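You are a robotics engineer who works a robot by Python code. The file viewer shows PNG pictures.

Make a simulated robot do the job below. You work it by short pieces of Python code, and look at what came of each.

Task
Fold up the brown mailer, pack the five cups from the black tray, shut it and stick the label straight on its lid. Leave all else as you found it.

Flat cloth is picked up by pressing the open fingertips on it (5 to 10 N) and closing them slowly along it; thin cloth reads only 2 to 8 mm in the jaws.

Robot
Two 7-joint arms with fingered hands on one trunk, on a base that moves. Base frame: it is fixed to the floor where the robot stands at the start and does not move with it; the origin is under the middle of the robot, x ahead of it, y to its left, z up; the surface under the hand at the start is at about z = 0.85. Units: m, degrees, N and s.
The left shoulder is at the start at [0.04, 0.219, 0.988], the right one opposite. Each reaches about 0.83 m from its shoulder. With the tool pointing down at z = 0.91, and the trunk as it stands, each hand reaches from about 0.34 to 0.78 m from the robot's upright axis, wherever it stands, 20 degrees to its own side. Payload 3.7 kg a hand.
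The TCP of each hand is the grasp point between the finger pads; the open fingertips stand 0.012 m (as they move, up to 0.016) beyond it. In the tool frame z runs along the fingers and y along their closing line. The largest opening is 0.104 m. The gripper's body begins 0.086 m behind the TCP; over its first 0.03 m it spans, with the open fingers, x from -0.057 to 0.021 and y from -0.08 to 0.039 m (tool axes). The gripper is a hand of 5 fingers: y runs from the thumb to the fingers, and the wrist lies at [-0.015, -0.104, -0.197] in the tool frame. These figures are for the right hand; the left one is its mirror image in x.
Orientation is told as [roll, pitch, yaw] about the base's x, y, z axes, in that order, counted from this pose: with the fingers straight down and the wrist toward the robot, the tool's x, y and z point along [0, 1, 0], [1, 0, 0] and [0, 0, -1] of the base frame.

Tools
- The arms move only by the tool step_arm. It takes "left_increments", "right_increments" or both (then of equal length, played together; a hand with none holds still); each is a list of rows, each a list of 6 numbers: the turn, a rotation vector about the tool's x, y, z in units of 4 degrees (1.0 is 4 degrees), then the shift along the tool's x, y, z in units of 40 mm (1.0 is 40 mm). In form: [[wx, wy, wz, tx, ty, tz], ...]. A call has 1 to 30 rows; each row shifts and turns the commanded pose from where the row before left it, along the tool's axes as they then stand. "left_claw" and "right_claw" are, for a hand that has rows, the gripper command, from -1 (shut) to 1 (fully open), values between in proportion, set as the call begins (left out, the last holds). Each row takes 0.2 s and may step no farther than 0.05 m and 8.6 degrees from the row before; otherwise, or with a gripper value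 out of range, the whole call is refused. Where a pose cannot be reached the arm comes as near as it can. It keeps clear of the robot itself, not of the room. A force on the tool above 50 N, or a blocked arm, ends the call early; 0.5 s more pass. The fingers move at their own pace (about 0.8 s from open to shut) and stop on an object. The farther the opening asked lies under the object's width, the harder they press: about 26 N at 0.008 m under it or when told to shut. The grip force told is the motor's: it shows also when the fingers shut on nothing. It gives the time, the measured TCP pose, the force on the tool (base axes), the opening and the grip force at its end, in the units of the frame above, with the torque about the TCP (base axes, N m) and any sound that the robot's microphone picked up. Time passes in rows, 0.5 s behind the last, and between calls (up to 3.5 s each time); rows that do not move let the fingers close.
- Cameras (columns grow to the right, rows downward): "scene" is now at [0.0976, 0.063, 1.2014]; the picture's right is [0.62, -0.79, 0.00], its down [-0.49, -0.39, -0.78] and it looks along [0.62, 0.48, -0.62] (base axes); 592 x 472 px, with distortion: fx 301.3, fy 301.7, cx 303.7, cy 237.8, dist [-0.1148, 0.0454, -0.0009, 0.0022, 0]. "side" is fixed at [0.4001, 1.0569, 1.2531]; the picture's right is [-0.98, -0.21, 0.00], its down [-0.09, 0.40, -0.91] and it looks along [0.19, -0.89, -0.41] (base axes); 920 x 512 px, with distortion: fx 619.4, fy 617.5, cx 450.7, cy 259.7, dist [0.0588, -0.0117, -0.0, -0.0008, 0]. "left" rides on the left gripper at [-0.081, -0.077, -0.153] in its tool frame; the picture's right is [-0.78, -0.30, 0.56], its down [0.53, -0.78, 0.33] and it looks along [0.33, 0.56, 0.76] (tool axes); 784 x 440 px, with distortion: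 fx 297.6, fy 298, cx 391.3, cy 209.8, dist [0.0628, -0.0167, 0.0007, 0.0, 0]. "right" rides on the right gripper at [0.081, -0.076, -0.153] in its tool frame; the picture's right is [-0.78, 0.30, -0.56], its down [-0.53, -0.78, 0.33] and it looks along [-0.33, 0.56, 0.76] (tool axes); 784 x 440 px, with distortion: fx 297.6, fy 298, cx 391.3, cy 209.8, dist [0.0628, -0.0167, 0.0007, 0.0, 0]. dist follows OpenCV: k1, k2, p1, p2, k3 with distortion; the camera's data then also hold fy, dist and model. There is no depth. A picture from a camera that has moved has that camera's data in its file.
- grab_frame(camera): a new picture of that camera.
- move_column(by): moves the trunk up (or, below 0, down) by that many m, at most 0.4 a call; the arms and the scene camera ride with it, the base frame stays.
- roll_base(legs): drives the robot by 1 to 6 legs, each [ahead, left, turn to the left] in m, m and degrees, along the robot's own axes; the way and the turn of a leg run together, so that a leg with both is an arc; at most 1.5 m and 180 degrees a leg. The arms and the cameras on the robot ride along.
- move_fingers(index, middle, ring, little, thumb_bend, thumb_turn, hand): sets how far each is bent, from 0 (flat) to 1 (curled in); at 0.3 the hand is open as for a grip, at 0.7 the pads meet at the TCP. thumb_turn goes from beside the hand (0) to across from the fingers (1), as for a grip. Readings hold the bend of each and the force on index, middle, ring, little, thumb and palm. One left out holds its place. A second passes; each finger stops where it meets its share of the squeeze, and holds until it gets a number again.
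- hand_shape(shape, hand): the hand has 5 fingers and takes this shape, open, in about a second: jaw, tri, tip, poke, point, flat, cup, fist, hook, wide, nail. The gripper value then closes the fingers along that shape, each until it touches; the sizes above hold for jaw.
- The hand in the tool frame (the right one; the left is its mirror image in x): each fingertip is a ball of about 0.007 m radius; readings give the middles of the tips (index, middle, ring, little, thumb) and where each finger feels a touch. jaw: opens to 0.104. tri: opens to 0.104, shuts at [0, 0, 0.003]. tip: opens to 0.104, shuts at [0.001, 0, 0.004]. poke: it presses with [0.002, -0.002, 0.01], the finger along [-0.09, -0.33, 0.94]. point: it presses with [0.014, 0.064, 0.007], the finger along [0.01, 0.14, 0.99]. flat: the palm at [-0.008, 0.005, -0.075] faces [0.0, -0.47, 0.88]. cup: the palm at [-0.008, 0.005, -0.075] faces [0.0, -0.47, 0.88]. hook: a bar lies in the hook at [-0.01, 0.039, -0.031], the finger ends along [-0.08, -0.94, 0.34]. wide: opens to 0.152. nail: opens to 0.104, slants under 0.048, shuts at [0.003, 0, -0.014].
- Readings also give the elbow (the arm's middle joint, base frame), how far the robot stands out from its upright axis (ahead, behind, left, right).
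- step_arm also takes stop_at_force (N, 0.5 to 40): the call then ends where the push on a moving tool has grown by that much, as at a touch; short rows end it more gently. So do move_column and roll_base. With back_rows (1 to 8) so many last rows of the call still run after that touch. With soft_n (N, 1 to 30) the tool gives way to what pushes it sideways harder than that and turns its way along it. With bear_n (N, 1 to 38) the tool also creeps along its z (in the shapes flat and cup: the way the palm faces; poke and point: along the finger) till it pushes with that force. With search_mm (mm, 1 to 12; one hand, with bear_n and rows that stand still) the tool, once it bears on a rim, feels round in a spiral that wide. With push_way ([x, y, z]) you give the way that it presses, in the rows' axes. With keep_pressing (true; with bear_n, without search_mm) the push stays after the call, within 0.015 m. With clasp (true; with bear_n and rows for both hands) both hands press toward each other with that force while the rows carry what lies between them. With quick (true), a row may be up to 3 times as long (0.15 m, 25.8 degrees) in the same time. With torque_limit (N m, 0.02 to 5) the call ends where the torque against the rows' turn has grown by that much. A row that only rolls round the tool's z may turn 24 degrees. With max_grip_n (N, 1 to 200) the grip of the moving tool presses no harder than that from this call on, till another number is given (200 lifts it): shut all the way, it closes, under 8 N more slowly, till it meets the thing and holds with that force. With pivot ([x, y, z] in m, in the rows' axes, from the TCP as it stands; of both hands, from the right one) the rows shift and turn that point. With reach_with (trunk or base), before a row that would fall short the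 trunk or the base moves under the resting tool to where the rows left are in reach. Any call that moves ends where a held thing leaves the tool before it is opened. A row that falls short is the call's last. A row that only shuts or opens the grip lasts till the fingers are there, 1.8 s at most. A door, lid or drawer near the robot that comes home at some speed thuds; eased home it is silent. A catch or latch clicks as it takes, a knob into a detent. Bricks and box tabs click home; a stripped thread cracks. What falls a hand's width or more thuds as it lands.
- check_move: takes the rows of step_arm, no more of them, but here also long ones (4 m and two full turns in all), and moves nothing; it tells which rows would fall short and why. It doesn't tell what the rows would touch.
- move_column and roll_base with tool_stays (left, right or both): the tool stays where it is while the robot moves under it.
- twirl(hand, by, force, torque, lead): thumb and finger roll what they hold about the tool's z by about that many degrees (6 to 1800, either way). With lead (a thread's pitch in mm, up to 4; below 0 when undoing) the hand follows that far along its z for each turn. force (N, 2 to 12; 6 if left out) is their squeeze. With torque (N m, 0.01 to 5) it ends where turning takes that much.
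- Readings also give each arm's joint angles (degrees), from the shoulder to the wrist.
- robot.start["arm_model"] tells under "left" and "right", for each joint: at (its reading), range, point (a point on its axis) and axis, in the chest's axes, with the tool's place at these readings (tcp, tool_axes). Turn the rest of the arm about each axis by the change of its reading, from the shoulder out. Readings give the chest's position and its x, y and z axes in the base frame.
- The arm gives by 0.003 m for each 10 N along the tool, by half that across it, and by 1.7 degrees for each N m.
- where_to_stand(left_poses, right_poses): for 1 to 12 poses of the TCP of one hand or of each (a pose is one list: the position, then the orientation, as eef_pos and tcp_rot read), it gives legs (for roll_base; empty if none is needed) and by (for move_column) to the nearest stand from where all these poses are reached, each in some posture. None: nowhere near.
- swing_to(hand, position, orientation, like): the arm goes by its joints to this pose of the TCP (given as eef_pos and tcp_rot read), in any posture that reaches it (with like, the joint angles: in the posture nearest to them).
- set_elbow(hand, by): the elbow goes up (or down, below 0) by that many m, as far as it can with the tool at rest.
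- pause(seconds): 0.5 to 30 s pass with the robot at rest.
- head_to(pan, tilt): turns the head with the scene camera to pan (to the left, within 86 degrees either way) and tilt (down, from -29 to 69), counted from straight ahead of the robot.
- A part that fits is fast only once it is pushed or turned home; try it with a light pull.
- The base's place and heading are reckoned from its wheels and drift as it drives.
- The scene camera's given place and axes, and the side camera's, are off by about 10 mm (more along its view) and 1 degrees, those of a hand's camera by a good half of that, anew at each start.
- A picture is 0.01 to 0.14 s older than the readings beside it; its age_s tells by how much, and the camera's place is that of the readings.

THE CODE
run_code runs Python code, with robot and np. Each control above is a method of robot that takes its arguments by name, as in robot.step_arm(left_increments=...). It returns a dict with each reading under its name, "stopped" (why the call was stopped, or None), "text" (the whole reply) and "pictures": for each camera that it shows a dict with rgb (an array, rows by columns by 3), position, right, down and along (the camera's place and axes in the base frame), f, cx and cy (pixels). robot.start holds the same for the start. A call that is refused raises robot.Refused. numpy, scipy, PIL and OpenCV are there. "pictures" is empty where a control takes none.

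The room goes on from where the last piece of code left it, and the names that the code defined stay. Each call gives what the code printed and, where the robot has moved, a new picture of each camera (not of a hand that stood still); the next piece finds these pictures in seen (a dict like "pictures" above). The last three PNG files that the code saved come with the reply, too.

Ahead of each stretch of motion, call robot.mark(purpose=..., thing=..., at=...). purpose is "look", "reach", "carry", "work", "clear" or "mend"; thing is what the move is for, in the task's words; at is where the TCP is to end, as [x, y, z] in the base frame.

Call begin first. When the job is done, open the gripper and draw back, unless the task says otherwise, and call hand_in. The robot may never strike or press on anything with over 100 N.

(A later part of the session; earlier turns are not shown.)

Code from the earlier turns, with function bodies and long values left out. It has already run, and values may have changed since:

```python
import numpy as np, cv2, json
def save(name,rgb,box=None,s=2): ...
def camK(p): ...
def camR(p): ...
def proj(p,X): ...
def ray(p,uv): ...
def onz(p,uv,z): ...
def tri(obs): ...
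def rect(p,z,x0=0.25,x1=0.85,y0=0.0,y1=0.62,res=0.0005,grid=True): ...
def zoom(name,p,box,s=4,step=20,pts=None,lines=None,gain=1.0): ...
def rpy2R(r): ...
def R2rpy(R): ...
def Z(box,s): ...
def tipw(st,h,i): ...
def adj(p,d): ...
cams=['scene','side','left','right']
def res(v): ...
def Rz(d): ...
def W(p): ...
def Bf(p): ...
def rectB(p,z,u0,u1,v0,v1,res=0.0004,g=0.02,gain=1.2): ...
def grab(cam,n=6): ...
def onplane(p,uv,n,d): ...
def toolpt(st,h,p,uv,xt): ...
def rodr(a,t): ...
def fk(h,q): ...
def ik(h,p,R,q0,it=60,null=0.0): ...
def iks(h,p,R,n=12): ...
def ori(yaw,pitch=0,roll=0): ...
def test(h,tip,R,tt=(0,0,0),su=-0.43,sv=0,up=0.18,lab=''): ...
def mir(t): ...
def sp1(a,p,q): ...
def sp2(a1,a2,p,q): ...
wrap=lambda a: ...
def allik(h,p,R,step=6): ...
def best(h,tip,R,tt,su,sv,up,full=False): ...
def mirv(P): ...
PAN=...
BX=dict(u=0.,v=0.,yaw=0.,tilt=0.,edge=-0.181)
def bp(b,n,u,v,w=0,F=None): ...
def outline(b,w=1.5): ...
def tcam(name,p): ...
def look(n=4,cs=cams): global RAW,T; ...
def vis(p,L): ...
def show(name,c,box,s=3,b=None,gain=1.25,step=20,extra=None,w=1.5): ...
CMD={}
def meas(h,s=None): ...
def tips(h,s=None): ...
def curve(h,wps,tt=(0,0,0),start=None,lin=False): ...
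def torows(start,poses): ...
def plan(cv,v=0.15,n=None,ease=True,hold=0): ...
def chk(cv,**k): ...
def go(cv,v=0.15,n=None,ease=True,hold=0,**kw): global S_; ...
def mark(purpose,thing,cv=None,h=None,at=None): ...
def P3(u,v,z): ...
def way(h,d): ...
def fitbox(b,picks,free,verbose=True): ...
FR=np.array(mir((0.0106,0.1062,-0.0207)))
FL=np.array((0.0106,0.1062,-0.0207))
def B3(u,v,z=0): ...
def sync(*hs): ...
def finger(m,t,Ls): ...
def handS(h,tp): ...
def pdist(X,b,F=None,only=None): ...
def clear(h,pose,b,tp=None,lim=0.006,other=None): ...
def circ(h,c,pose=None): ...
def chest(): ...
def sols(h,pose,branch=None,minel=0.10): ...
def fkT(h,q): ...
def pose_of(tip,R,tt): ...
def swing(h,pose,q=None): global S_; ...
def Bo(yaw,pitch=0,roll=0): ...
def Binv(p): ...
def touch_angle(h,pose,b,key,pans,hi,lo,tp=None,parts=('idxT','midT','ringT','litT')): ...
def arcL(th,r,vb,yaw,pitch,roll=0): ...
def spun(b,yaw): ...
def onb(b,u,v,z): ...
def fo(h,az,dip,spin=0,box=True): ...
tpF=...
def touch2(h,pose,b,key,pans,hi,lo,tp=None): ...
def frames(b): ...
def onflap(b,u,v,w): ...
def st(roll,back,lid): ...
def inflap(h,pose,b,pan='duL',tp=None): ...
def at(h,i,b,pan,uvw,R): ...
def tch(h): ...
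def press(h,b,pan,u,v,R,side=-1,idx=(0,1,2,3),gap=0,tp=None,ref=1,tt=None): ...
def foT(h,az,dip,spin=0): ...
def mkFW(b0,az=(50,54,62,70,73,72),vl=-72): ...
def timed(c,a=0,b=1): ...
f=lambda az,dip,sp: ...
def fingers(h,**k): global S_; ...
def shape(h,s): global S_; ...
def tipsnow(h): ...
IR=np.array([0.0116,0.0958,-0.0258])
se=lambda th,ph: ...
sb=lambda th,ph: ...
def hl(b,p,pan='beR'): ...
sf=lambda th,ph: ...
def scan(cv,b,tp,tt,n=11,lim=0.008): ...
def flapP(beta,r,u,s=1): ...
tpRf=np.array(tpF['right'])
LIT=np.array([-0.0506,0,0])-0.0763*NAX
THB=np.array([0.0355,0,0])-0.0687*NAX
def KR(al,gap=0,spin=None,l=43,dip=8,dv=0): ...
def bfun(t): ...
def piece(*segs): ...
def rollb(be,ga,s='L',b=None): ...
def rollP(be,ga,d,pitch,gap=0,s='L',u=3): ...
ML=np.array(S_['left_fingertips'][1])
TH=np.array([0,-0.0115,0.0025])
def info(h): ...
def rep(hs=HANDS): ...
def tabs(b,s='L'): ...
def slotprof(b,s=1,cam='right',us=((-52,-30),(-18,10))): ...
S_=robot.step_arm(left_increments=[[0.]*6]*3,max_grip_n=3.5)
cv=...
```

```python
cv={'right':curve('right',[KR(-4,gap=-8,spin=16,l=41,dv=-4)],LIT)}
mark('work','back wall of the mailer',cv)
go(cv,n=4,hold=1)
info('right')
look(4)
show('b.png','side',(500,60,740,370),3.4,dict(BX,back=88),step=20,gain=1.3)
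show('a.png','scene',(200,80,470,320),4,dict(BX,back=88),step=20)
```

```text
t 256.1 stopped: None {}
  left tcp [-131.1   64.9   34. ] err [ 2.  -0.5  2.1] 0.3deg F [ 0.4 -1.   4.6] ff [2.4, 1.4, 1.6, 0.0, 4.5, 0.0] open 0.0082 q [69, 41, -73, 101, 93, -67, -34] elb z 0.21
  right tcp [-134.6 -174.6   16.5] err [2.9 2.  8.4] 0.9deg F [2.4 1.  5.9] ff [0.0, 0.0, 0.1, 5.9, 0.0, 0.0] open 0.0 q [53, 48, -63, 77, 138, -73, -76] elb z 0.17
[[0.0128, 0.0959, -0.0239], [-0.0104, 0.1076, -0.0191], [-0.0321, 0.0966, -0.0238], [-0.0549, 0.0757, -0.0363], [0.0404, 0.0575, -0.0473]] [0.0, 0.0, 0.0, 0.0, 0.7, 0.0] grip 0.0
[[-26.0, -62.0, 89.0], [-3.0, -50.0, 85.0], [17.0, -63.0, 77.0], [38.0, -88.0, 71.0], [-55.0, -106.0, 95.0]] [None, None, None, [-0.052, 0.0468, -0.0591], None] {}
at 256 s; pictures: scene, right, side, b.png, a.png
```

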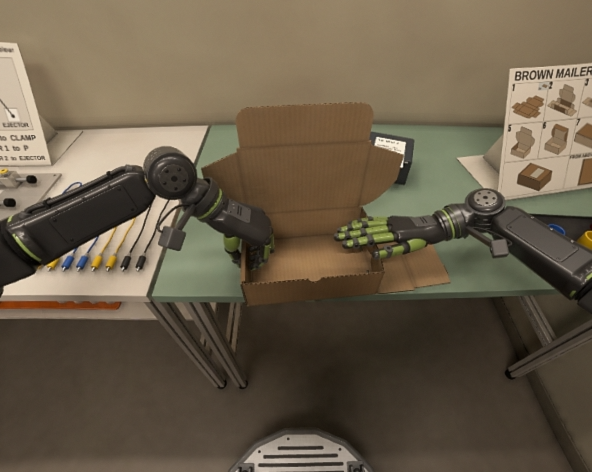

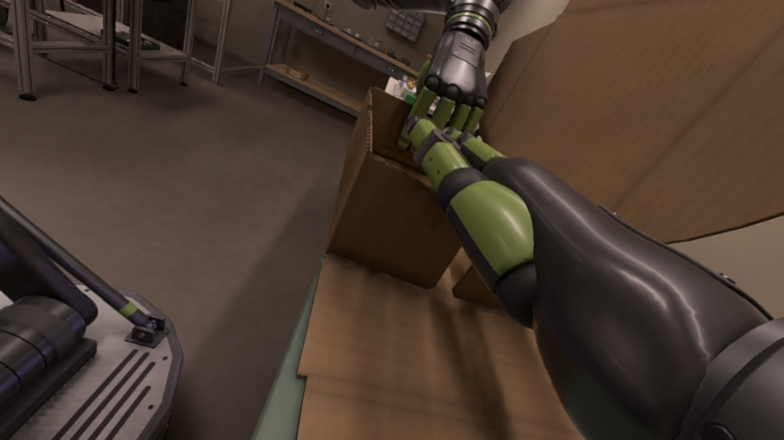

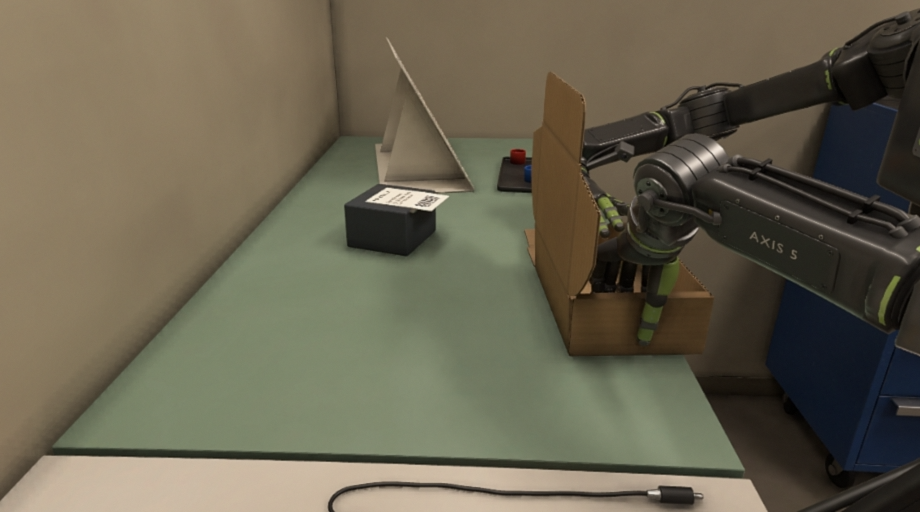

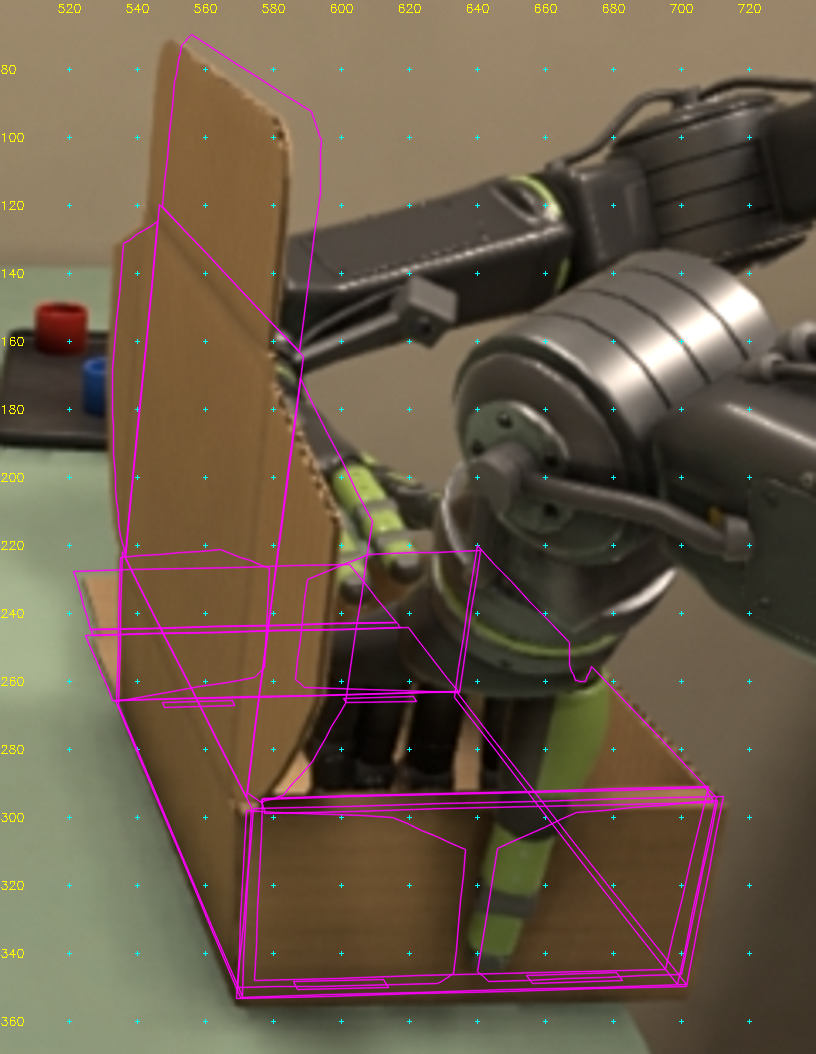

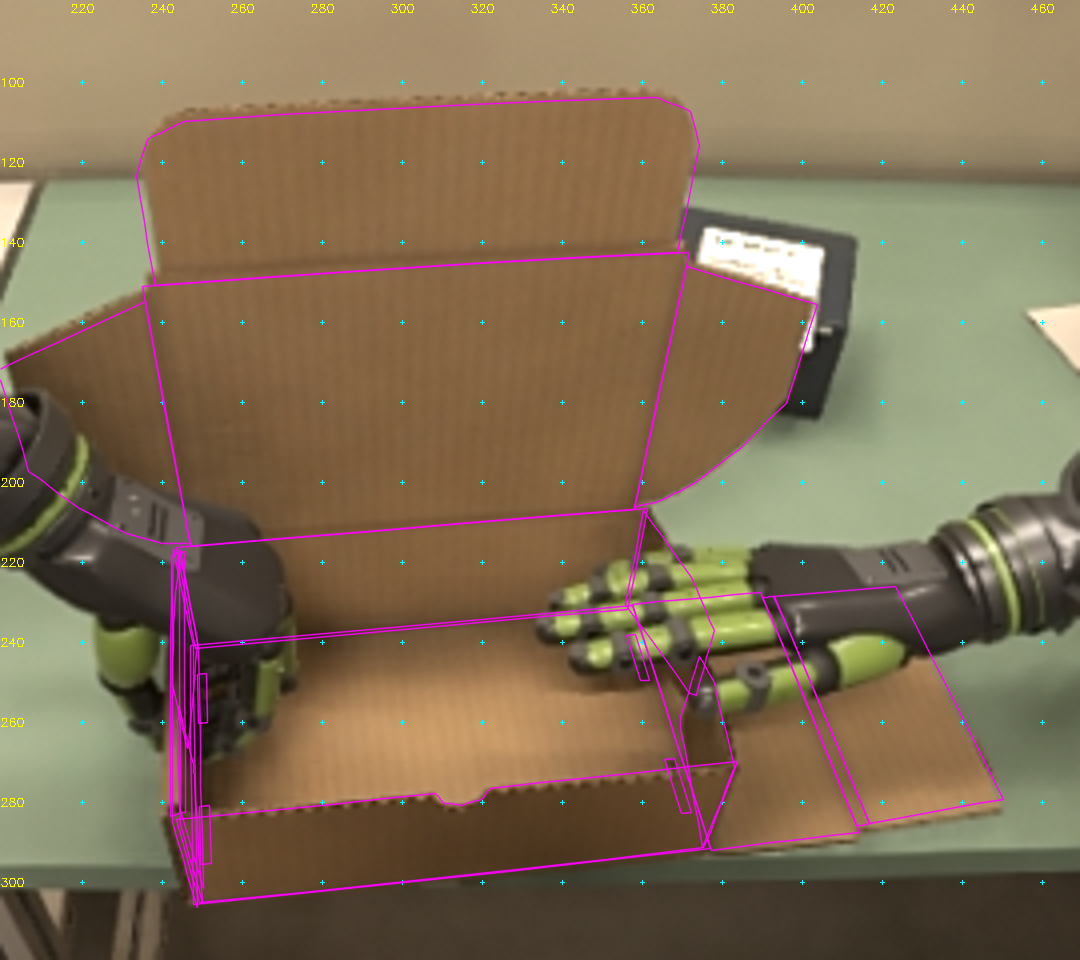

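```python
for k,v in PAN.items(): print(k,v[0],v[1],v[2],np.round(np.array(v[3]),1).tolist())
show('b.png','side',(545,255,625,365),9,None,step=10,gain=1.6)
show('a.png','side',(520,60,620,240),5.5,None,step=10,gain=1.3)
show('c.png','scene',(195,95,410,310),5,None,step=10)
```

```text
base None None None [[-77.0, -120.7], [77.0, -120.7], [77.0, 120.7], [-77.0, 120.7]]
front base (-77, 0) (0, 1) [[-77.0, -118.0], [-77.0, 118.0], [-150.0, 118.0], [-150.0, 11.4], [-142.0, 8.0], [-139.0, 0.0], [-142.0, -8.0], [-150.0, -11.4], [-150.0, -118.0]]
back base (77.3, 0) (0, -1) [[77.3, -118.0], [151.0, -118.0], [151.0, 118.0], [77.3, 118.0]]
lid back (151, 0) (0, -1) [[151, -111], [302, -111], [302, 111], [151, 111]]
tuck lid (302, 0) (0, -1) [[302, -106], [350, -106], [364, -100], [370, -86], [370, 86], [364, 100], [350, 106], [302, 106]]
feL front (0, 118) (1, 0) [[-80.0, 118.0], [-80.0, 186.0], [-84.0, 190.5], [-132.4, 190.5], [-145.0, 165.5], [-148.0, 118.0]]
beL back (0, 118) (1, 0) [[80.0, 118.0], [80.0, 186.0], [84.0, 191.0], [132.3, 191.0], [145.3, 166.0], [149.0, 118.0]]
duL lid (0, 111) (1, 0) [[153.0, 111.0], [156.0, 124.0], [167.0, 140.0], [188.0, 158.0], [215.6, 175.0], [272.0, 175.0], [295.0, 111.0]]
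outL base (0, 120.7) (1, 0) [[-78.0, 120.7], [78.0, 120.7], [78.0, 194.7], [-78.0, 194.7]]
topL outL (0, 194.7) (1, 0) [[-74.5, 194.7], [74.5, 194.7], [74.3, 201.5], [-74.3, 201.5]]
inL topL (0, 201.5) (1, 0) [[-74.3, 201.5], [74.3, 201.5], [71.3, 272.6], [-71.3, 272.6]]
feR front (0, -118) (-1, 0) [[-80.0, -118.0], [-80.0, -186.0], [-84.0, -190.5], [-132.4, -190.5], [-145.0, -165.5], [-148.0, -118.0]]
beR back (0, -118) (-1, 0) [[80.0, -118.0], [80.0, -186.0], [84.0, -191.0], [132.3, -191.0], [145.3, -166.0], [149.0, -118.0]]
duR lid (0, -111) (-1, 0) [[153.0, -111.0], [156.0, -124.0], [167.0, -140.0], [188.0, -158.0], [215.6, -175.0], [272.0, -175.0], [295.0, -111.0]]
outR base (0, -120.7) (-1, 0) [[-78.0, -120.7], [78.0, -120.7], [78.0, -194.7], [-78.0, -194.7]]
topR outR (0, -194.7) (-1, 0) [[-74.5, -194.7], [74.5, -194.7], [74.3, -201.5], [-74.3, -201.5]]
inR topR (0, -201.5) (-1, 0) [[-74.3, -201.5], [74.3, -201.5], [71.3, -272.6], [-71.3, -272.6]]
at 256 s; pictures: b.png, a.png, c.png
```

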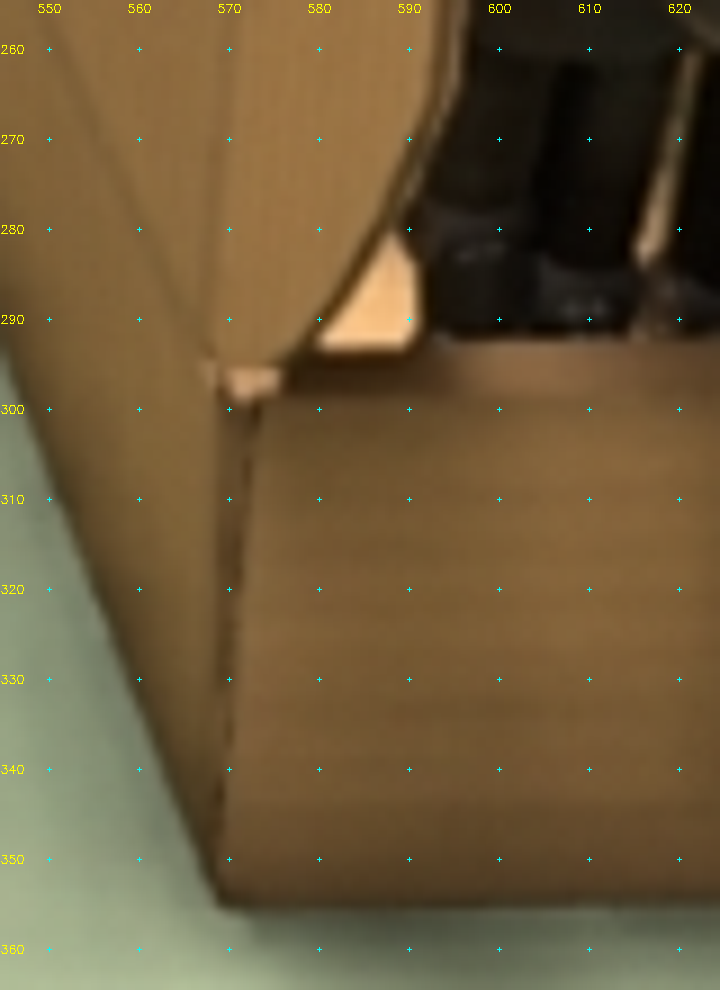

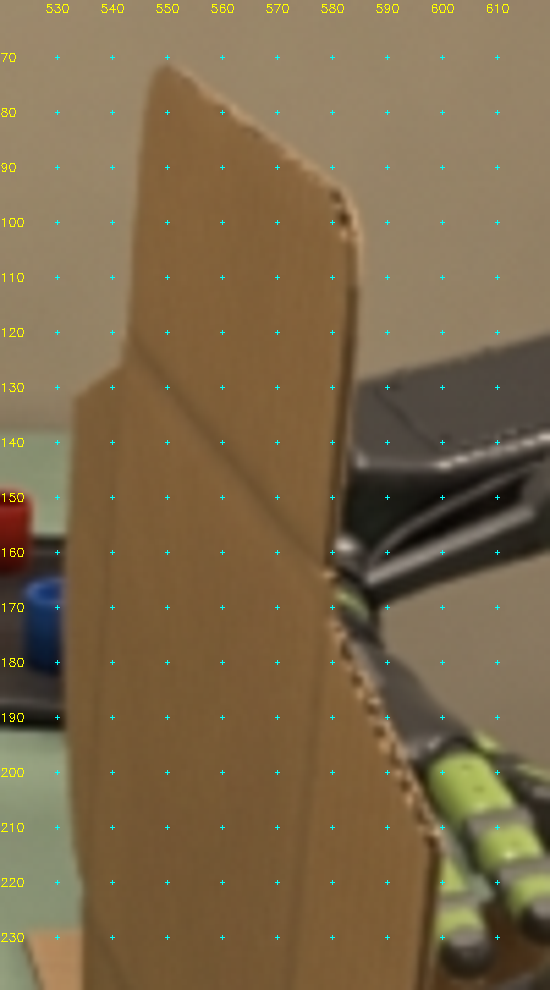

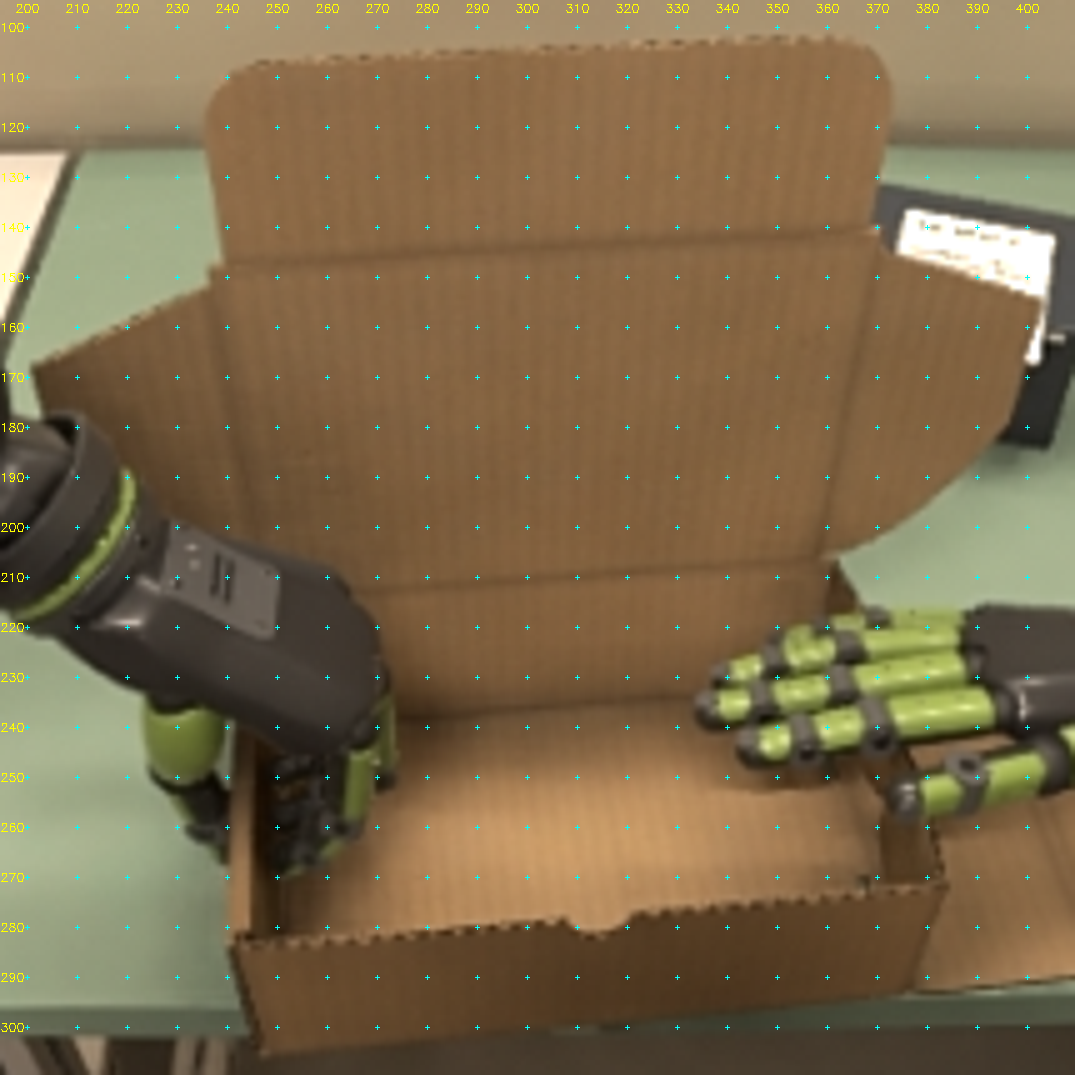

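```python
P,R=KR(-4,gap=-8,spin=16,l=41,dv=-4)
cv={'right':curve('right',[(P+Rz(BX['yaw'])@np.array([-4,0,-6])*1e-3,fo('right',90,8,17))],LIT)}
mark('work','back wall of the mailer',cv)
go(cv,n=4,hold=1)
info('right')
look(4)
show('b.png','side',(545,255,625,365),9,None,step=10,gain=1.6)
show('a.png','scene',(200,80,470,320),4,dict(BX,back=88),step=20)
```

```text
t 257.6 stopped: None {}
  left tcp [-131.2   64.9   34.1] err [ 1.9 -0.5  2.2] 0.3deg F [ 0.9 -1.8  2.8] ff [2.6, 1.5, 1.7, 0.0, 4.4, 0.0] open 0.0082 q [69, 41, -73, 100, 93, -67, -34] elb z 0.22
  right tcp [-138.9 -176.1   12. ] err [3.6 0.9 8.7] 1.5deg F [ 0.5  0.9 11.7] ff [0.0, 0.1, 0.1, 10.6, 0.0, 0.0] open 0.0 q [52, 49, -63, 77, 138, -73, -76] elb z 0.17
[[0.0128, 0.0959, -0.0239], [-0.0104, 0.1076, -0.0191], [-0.0321, 0.0966, -0.0238], [-0.0552, 0.0751, -0.0363], [0.0404, 0.0575, -0.0473]] [0.0, 0.0, 0.0, 0.0, 0.7, 0.0] grip 0.0
[[-30.0, -63.0, 84.0], [-7.0, -51.0, 80.0], [13.0, -64.0, 73.0], [34.0, -90.0, 66.0], [-59.0, -107.0, 91.0]] [None, None, None, [-0.0535, 0.0452, -0.0593], None] {}
at 258 s; pictures: scene, right, side, b.png, a.png
```

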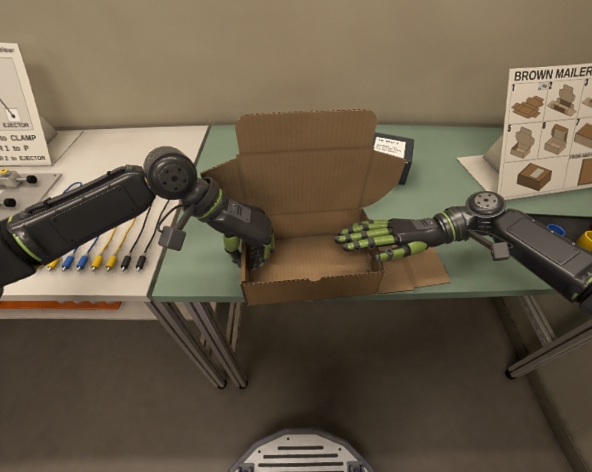

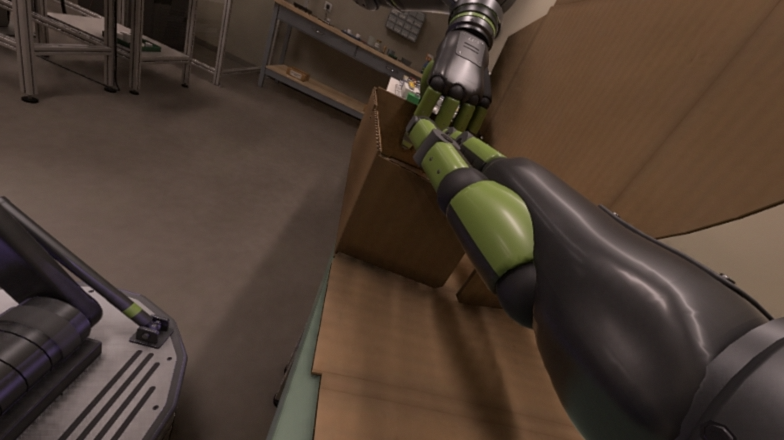

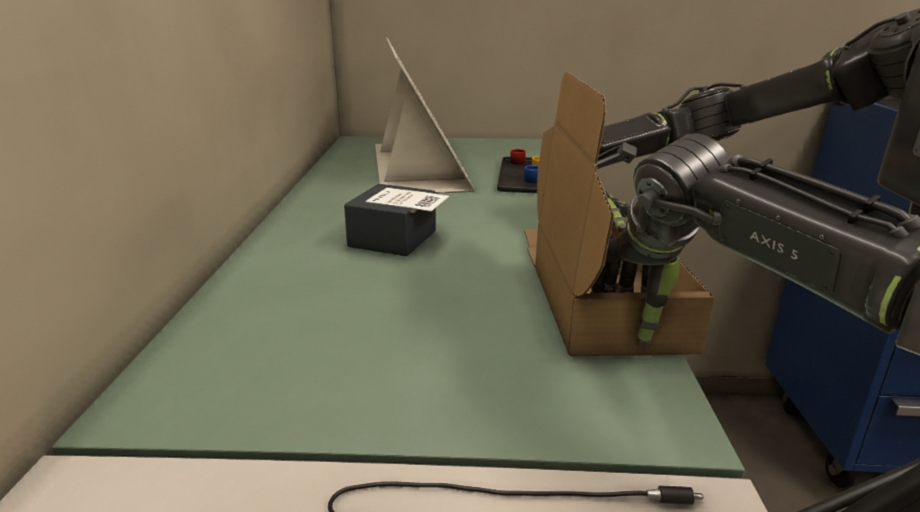

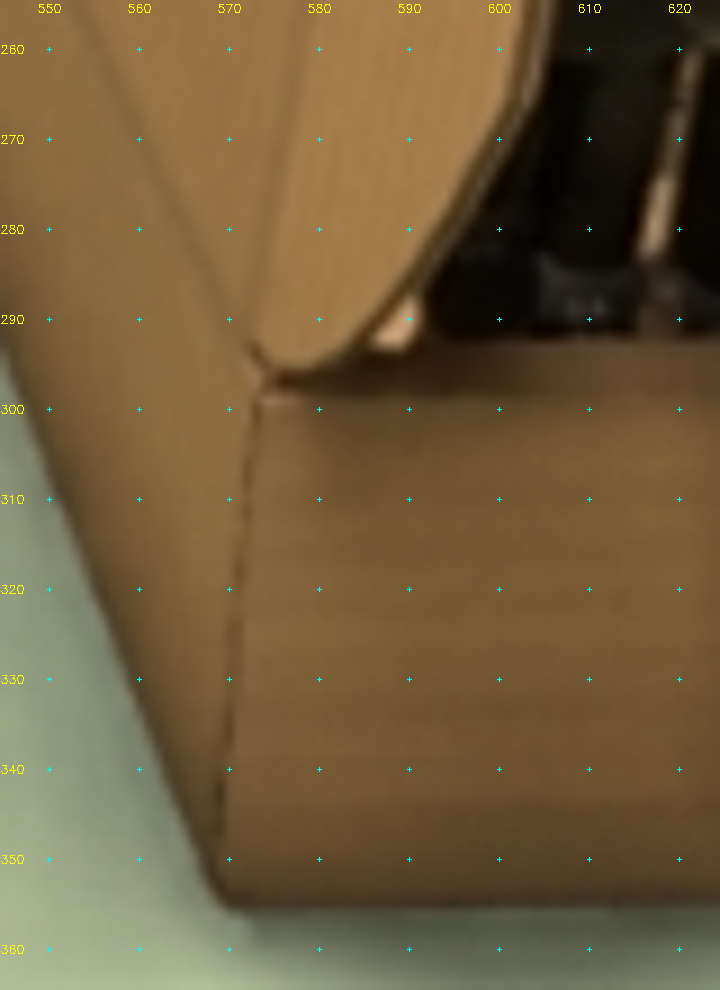

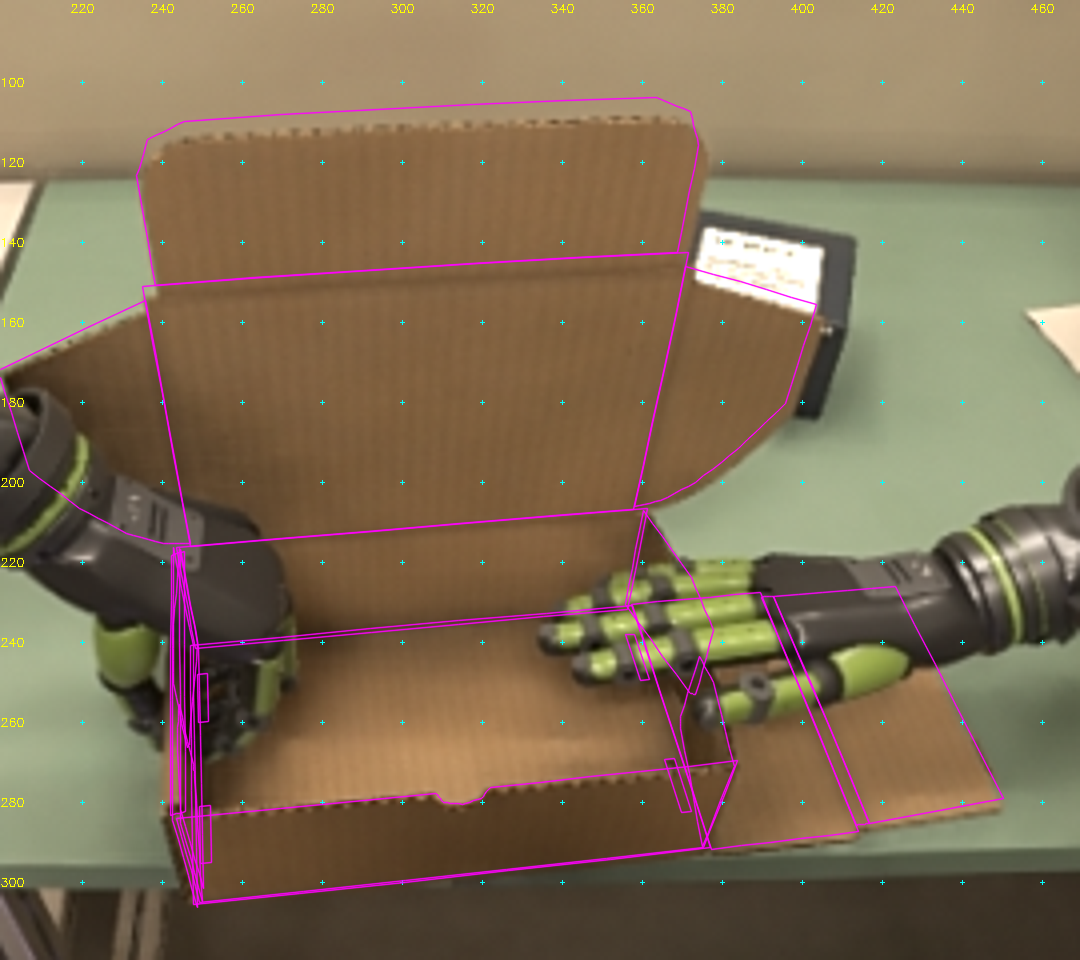

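```python
BX['back']=90; BX['beR']=80
print(FR,FL,ML,TH,IR,LIT,THB)
p0=CMD['right'][0]+CMD['right'][1]@FR; print(np.round(Binv(p0)))
cv={'right':curve('right',[(B3(-18,-45,112),fo('right',86,20,14)),(B3(-40,10,128),fo('right',66,50)),(B3(-60,92,118),fo('right',26,62)),(B3(-54,112.5,92),fo('right',15,62))],FR)}
scan(cv,BX,{'right':tpF['right'],'left':S_['left_fingertips']},{'right':FR},n=13,lim=0.008)
chk(cv)
```

```text
[-0.0106  0.1062 -0.0207] [ 0.0106  0.1062 -0.0207] [0.0111 0.0505 0.0039] [ 0.     -0.0115  0.0025] [ 0.0116  0.0958 -0.0258] [-0.0506     0.0490609 -0.0584458] [ 0.0355     0.0441741 -0.0526242]
[ -9. -53.  70.]
0.00 r [-9, -53, 70] {'idx/feR': 7, 'thb/feR': -2, 'thbT/feR': -2, 'ring/beR': 6, 'lit/beR': -6} 36
0.08 r [-15, -49, 103] {} 41
0.17 r [-21, -41, 115] {} 45
0.25 r [-26, -30, 121] {} 37
0.33 r [-32, -15, 125] {} 30
0.42 r [-37, 0, 128] {} 25
0.50 r [-42, 15, 128] {} 21
0.58 r [-47, 31, 127] {} 18
0.67 r [-53, 48, 126] {} 16
0.75 r [-58, 65, 124] {} 17
0.83 r [-60, 81, 121] {} 19
0.92 r [-59, 97, 115] {} 23
1.00 r [-54, 113, 92] {'midT/topL': 6, 'midT/inL': 6} 27
rows 16 every row is in reach
right fingertips at the last pose, as now bent (base frame): [[0.257, 0.395, 0.953], [0.275, 0.38, 0.945], [0.279, 0.357, 0.952], [0.278, 0.33, 0.971], [0.219, 0.405, 0.989]]
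at 258 s; pictures: scene, side
```

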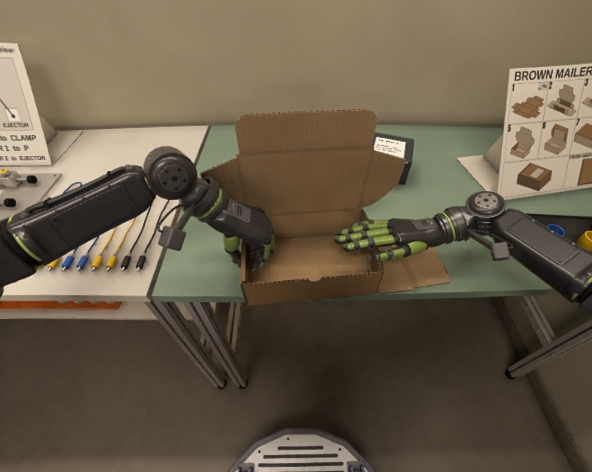

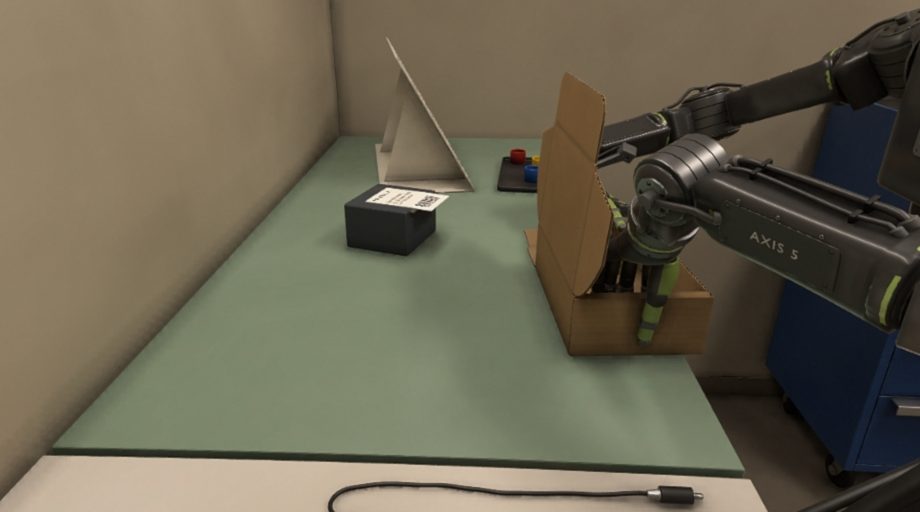

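```python
FRm=np.array([-0.0104,0.1076,-0.0191])
cv={'right':curve('right',[(B3(-18,-45,114),fo('right',86,20,14)),(B3(-40,10,130),fo('right',66,50)),(B3(-58,92,118),fo('right',26,62)),(B3(-45,112.5,90),fo('right',15,62))],FRm)}
scan(cv,BX,{'right':tpF['right'],'left':S_['left_fingertips']},{'right':FRm},n=6,lim=0.008)
mark('reach','top of the left side wall',cv)
go(cv,v=0.16)
look(4)
show('a.png','left',(380,110,560,290),5.5,None,step=20,gain=1.5)
show('b.png','side',(545,225,725,365),5.5,None,step=10,gain=1.5)
show('c.png','right',(250,60,560,330),3.6,None,step=20,gain=1.7)
```

```text
0.00 r [-9, -51, 70] {'idx/feR': 7, 'thb/feR': -2, 'thbT/feR': -2, 'ring/beR': 6, 'lit/beR': -6} 36
0.20 r [-23, -38, 120] {} 42
0.40 r [-36, -3, 129] {} 26
0.60 r [-48, 34, 129] {} 17
0.80 r [-58, 74, 123] {} 18
1.00 r [-45, 112, 90] {'midT/topL': 6, 'midT/inL': 6, 'mid/hand': 7, 'midT/hand': 7, 'ring/hand': 1, 'ringT/hand': 1} 28
t 261.9 stopped: None {}
  left tcp [-132.    65.3   34.2] err [ 1.2 -0.1  2.3] 0.3deg F [-0.5 -1.5  3.6] ff [2.5, 1.3, 1.5, 0.0, 4.3, 0.0] open 0.0082 q [69, 41, -73, 101, 94, -67, -34] elb z 0.21
  right tcp [-273.3   36.2  118. ] err [1.9 0.5 5.4] 0.3deg F [0.9 0.8 0.5] ff [0.0, 0.0, 0.0, 0.1, 0.0, 0.1] open 0.0 q [97, 9, -87, 116, 83, -90, 86] elb z 0.34
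at 262 s; pictures: scene, right, side, a.png, b.png, c.png
```

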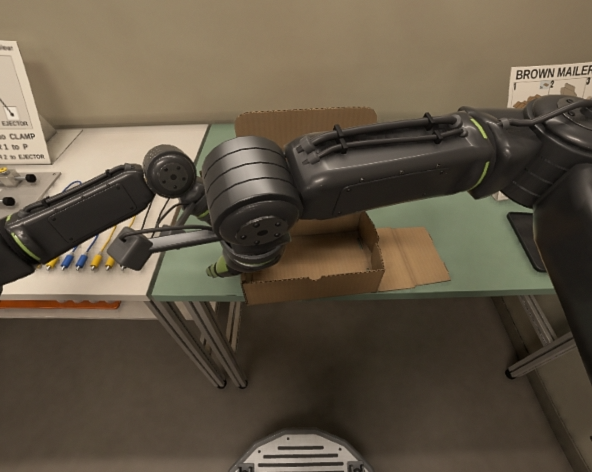

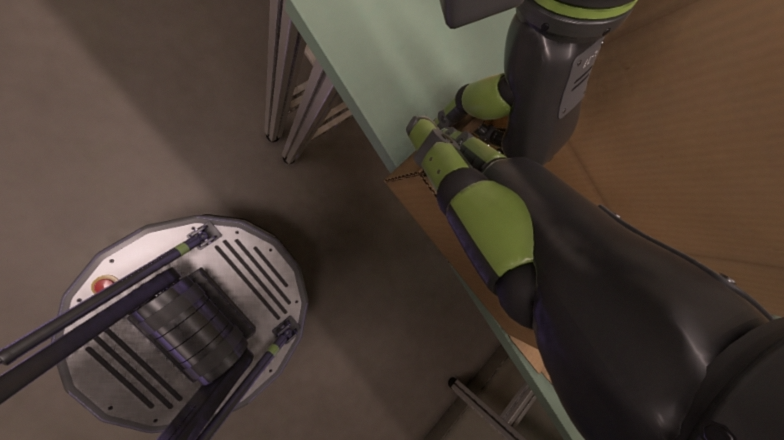

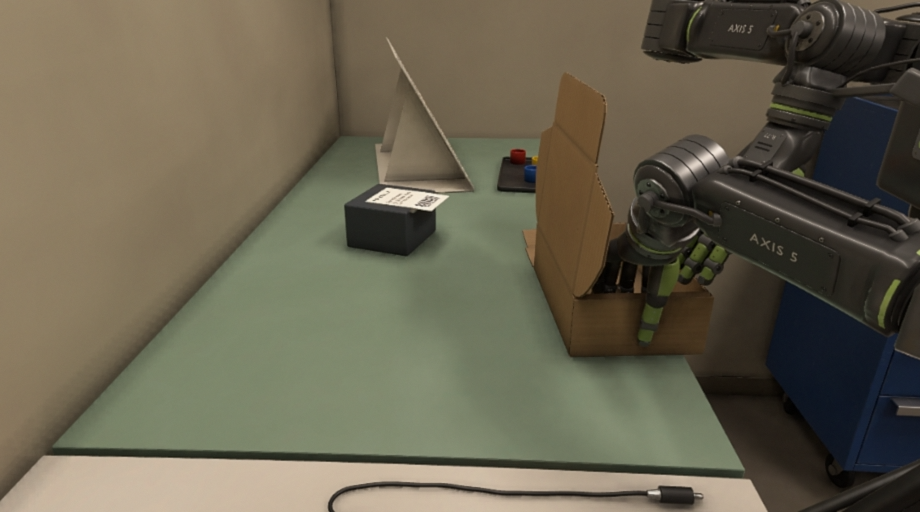

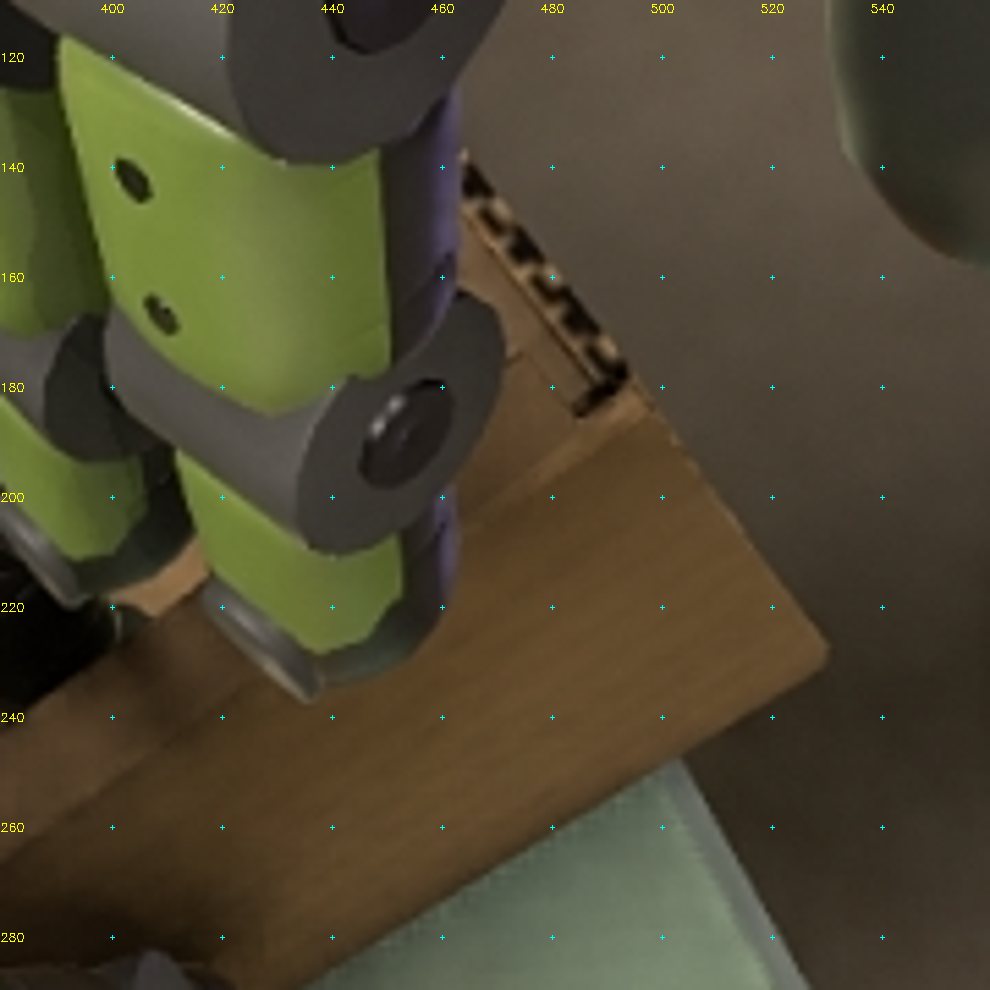

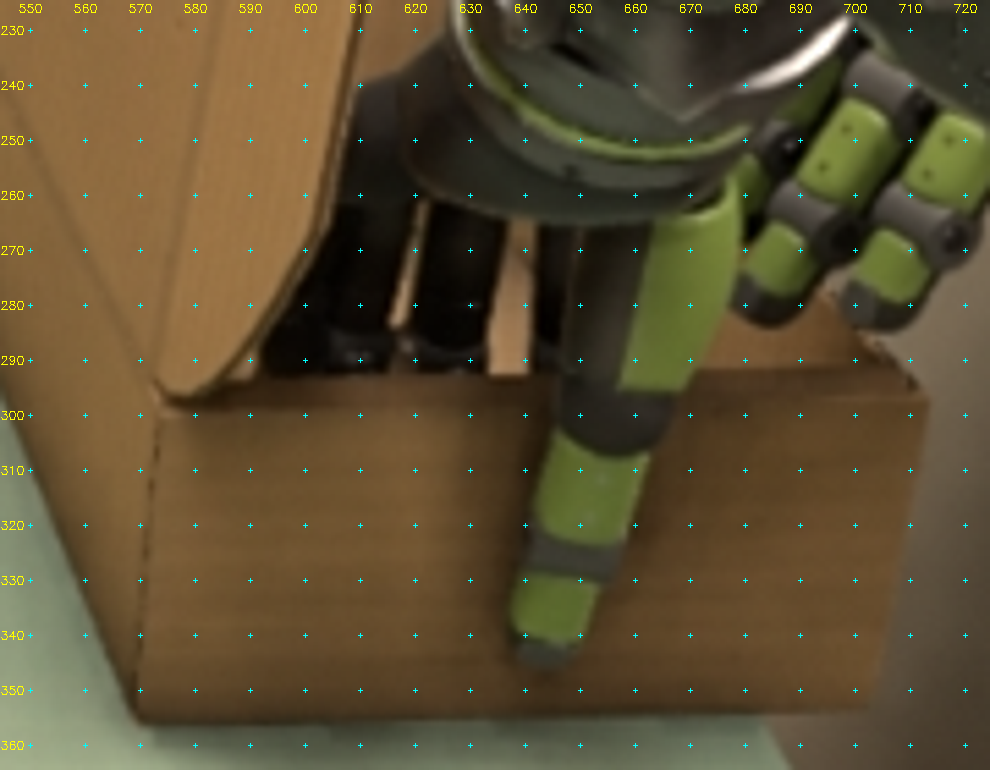

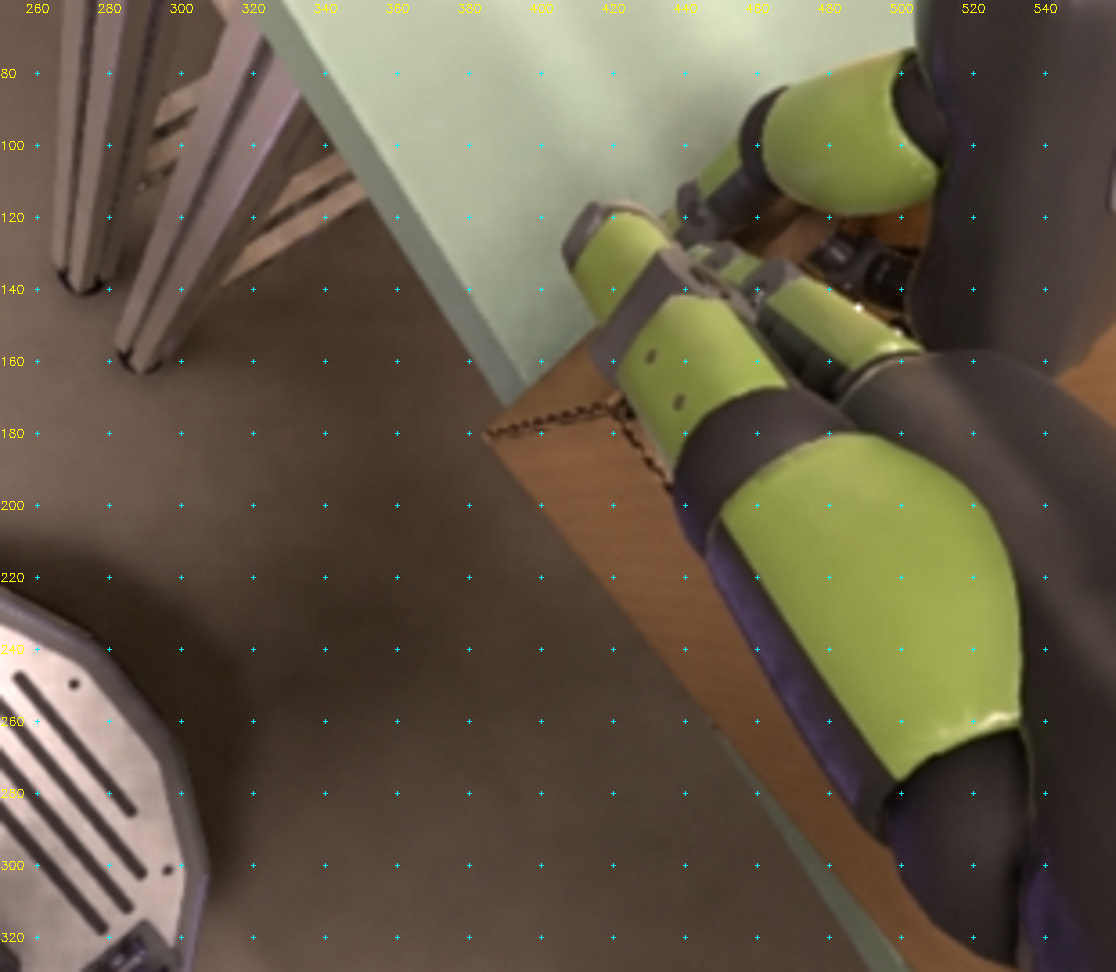

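```python
tp=tips('right'); print(np.round(Binv(tp),1))
th=np.linspace(0,2*np.pi,30)
def ball(c,cam,r=0.007):
    d=c-np.array(T[cam]['position']); d/=np.linalg.norm(d); a=np.cross(d,[0,0,1]); a/=np.linalg.norm(a); b=np.cross(d,a)
    return [c+r*(a*np.cos(t)+b*np.sin(t)) for t in th]
print(T['left'].keys())
ex=[ball(tp[1],'left'),ball(tp[0],'left'),[tp[1],tp[1]-[0,0,0.017]]]
ex+=[[bp(BX,'topL',u,v,-1.5) for u in(-74,0)] for v in (194.7,201.5)]
ex+=[[bp(BX,'outL',u,v,-1.5) for u,v in((0,194.7),(-78,194.7),(-78,120.7),(0,120.7))]]
show('a.png','left',(340,150,540,300),5.5,None,step=20,gain=1.5,extra=ex)
ex=[ball(tp[1],'side'),ball(tp[0],'side')]+ex[2:]
show('b.png','side',(645,255,725,365),9,None,step=10,gain=1.5,extra=ex)
```

```text
[[-57.8 132.7 103.9]
 [-43.1 112.6  95. ]
 [-45.7  89.4 103.4]
 [-57.6  63.5 120.7]
 [-90.7 152.4 140.2]]
dict_keys(['position', 'right', 'down', 'along', 'f', 'cx', 'cy', 'fy', 'dist', 'model', 'age_s', 'rgb'])
at 262 s; pictures: a.png, b.png
```

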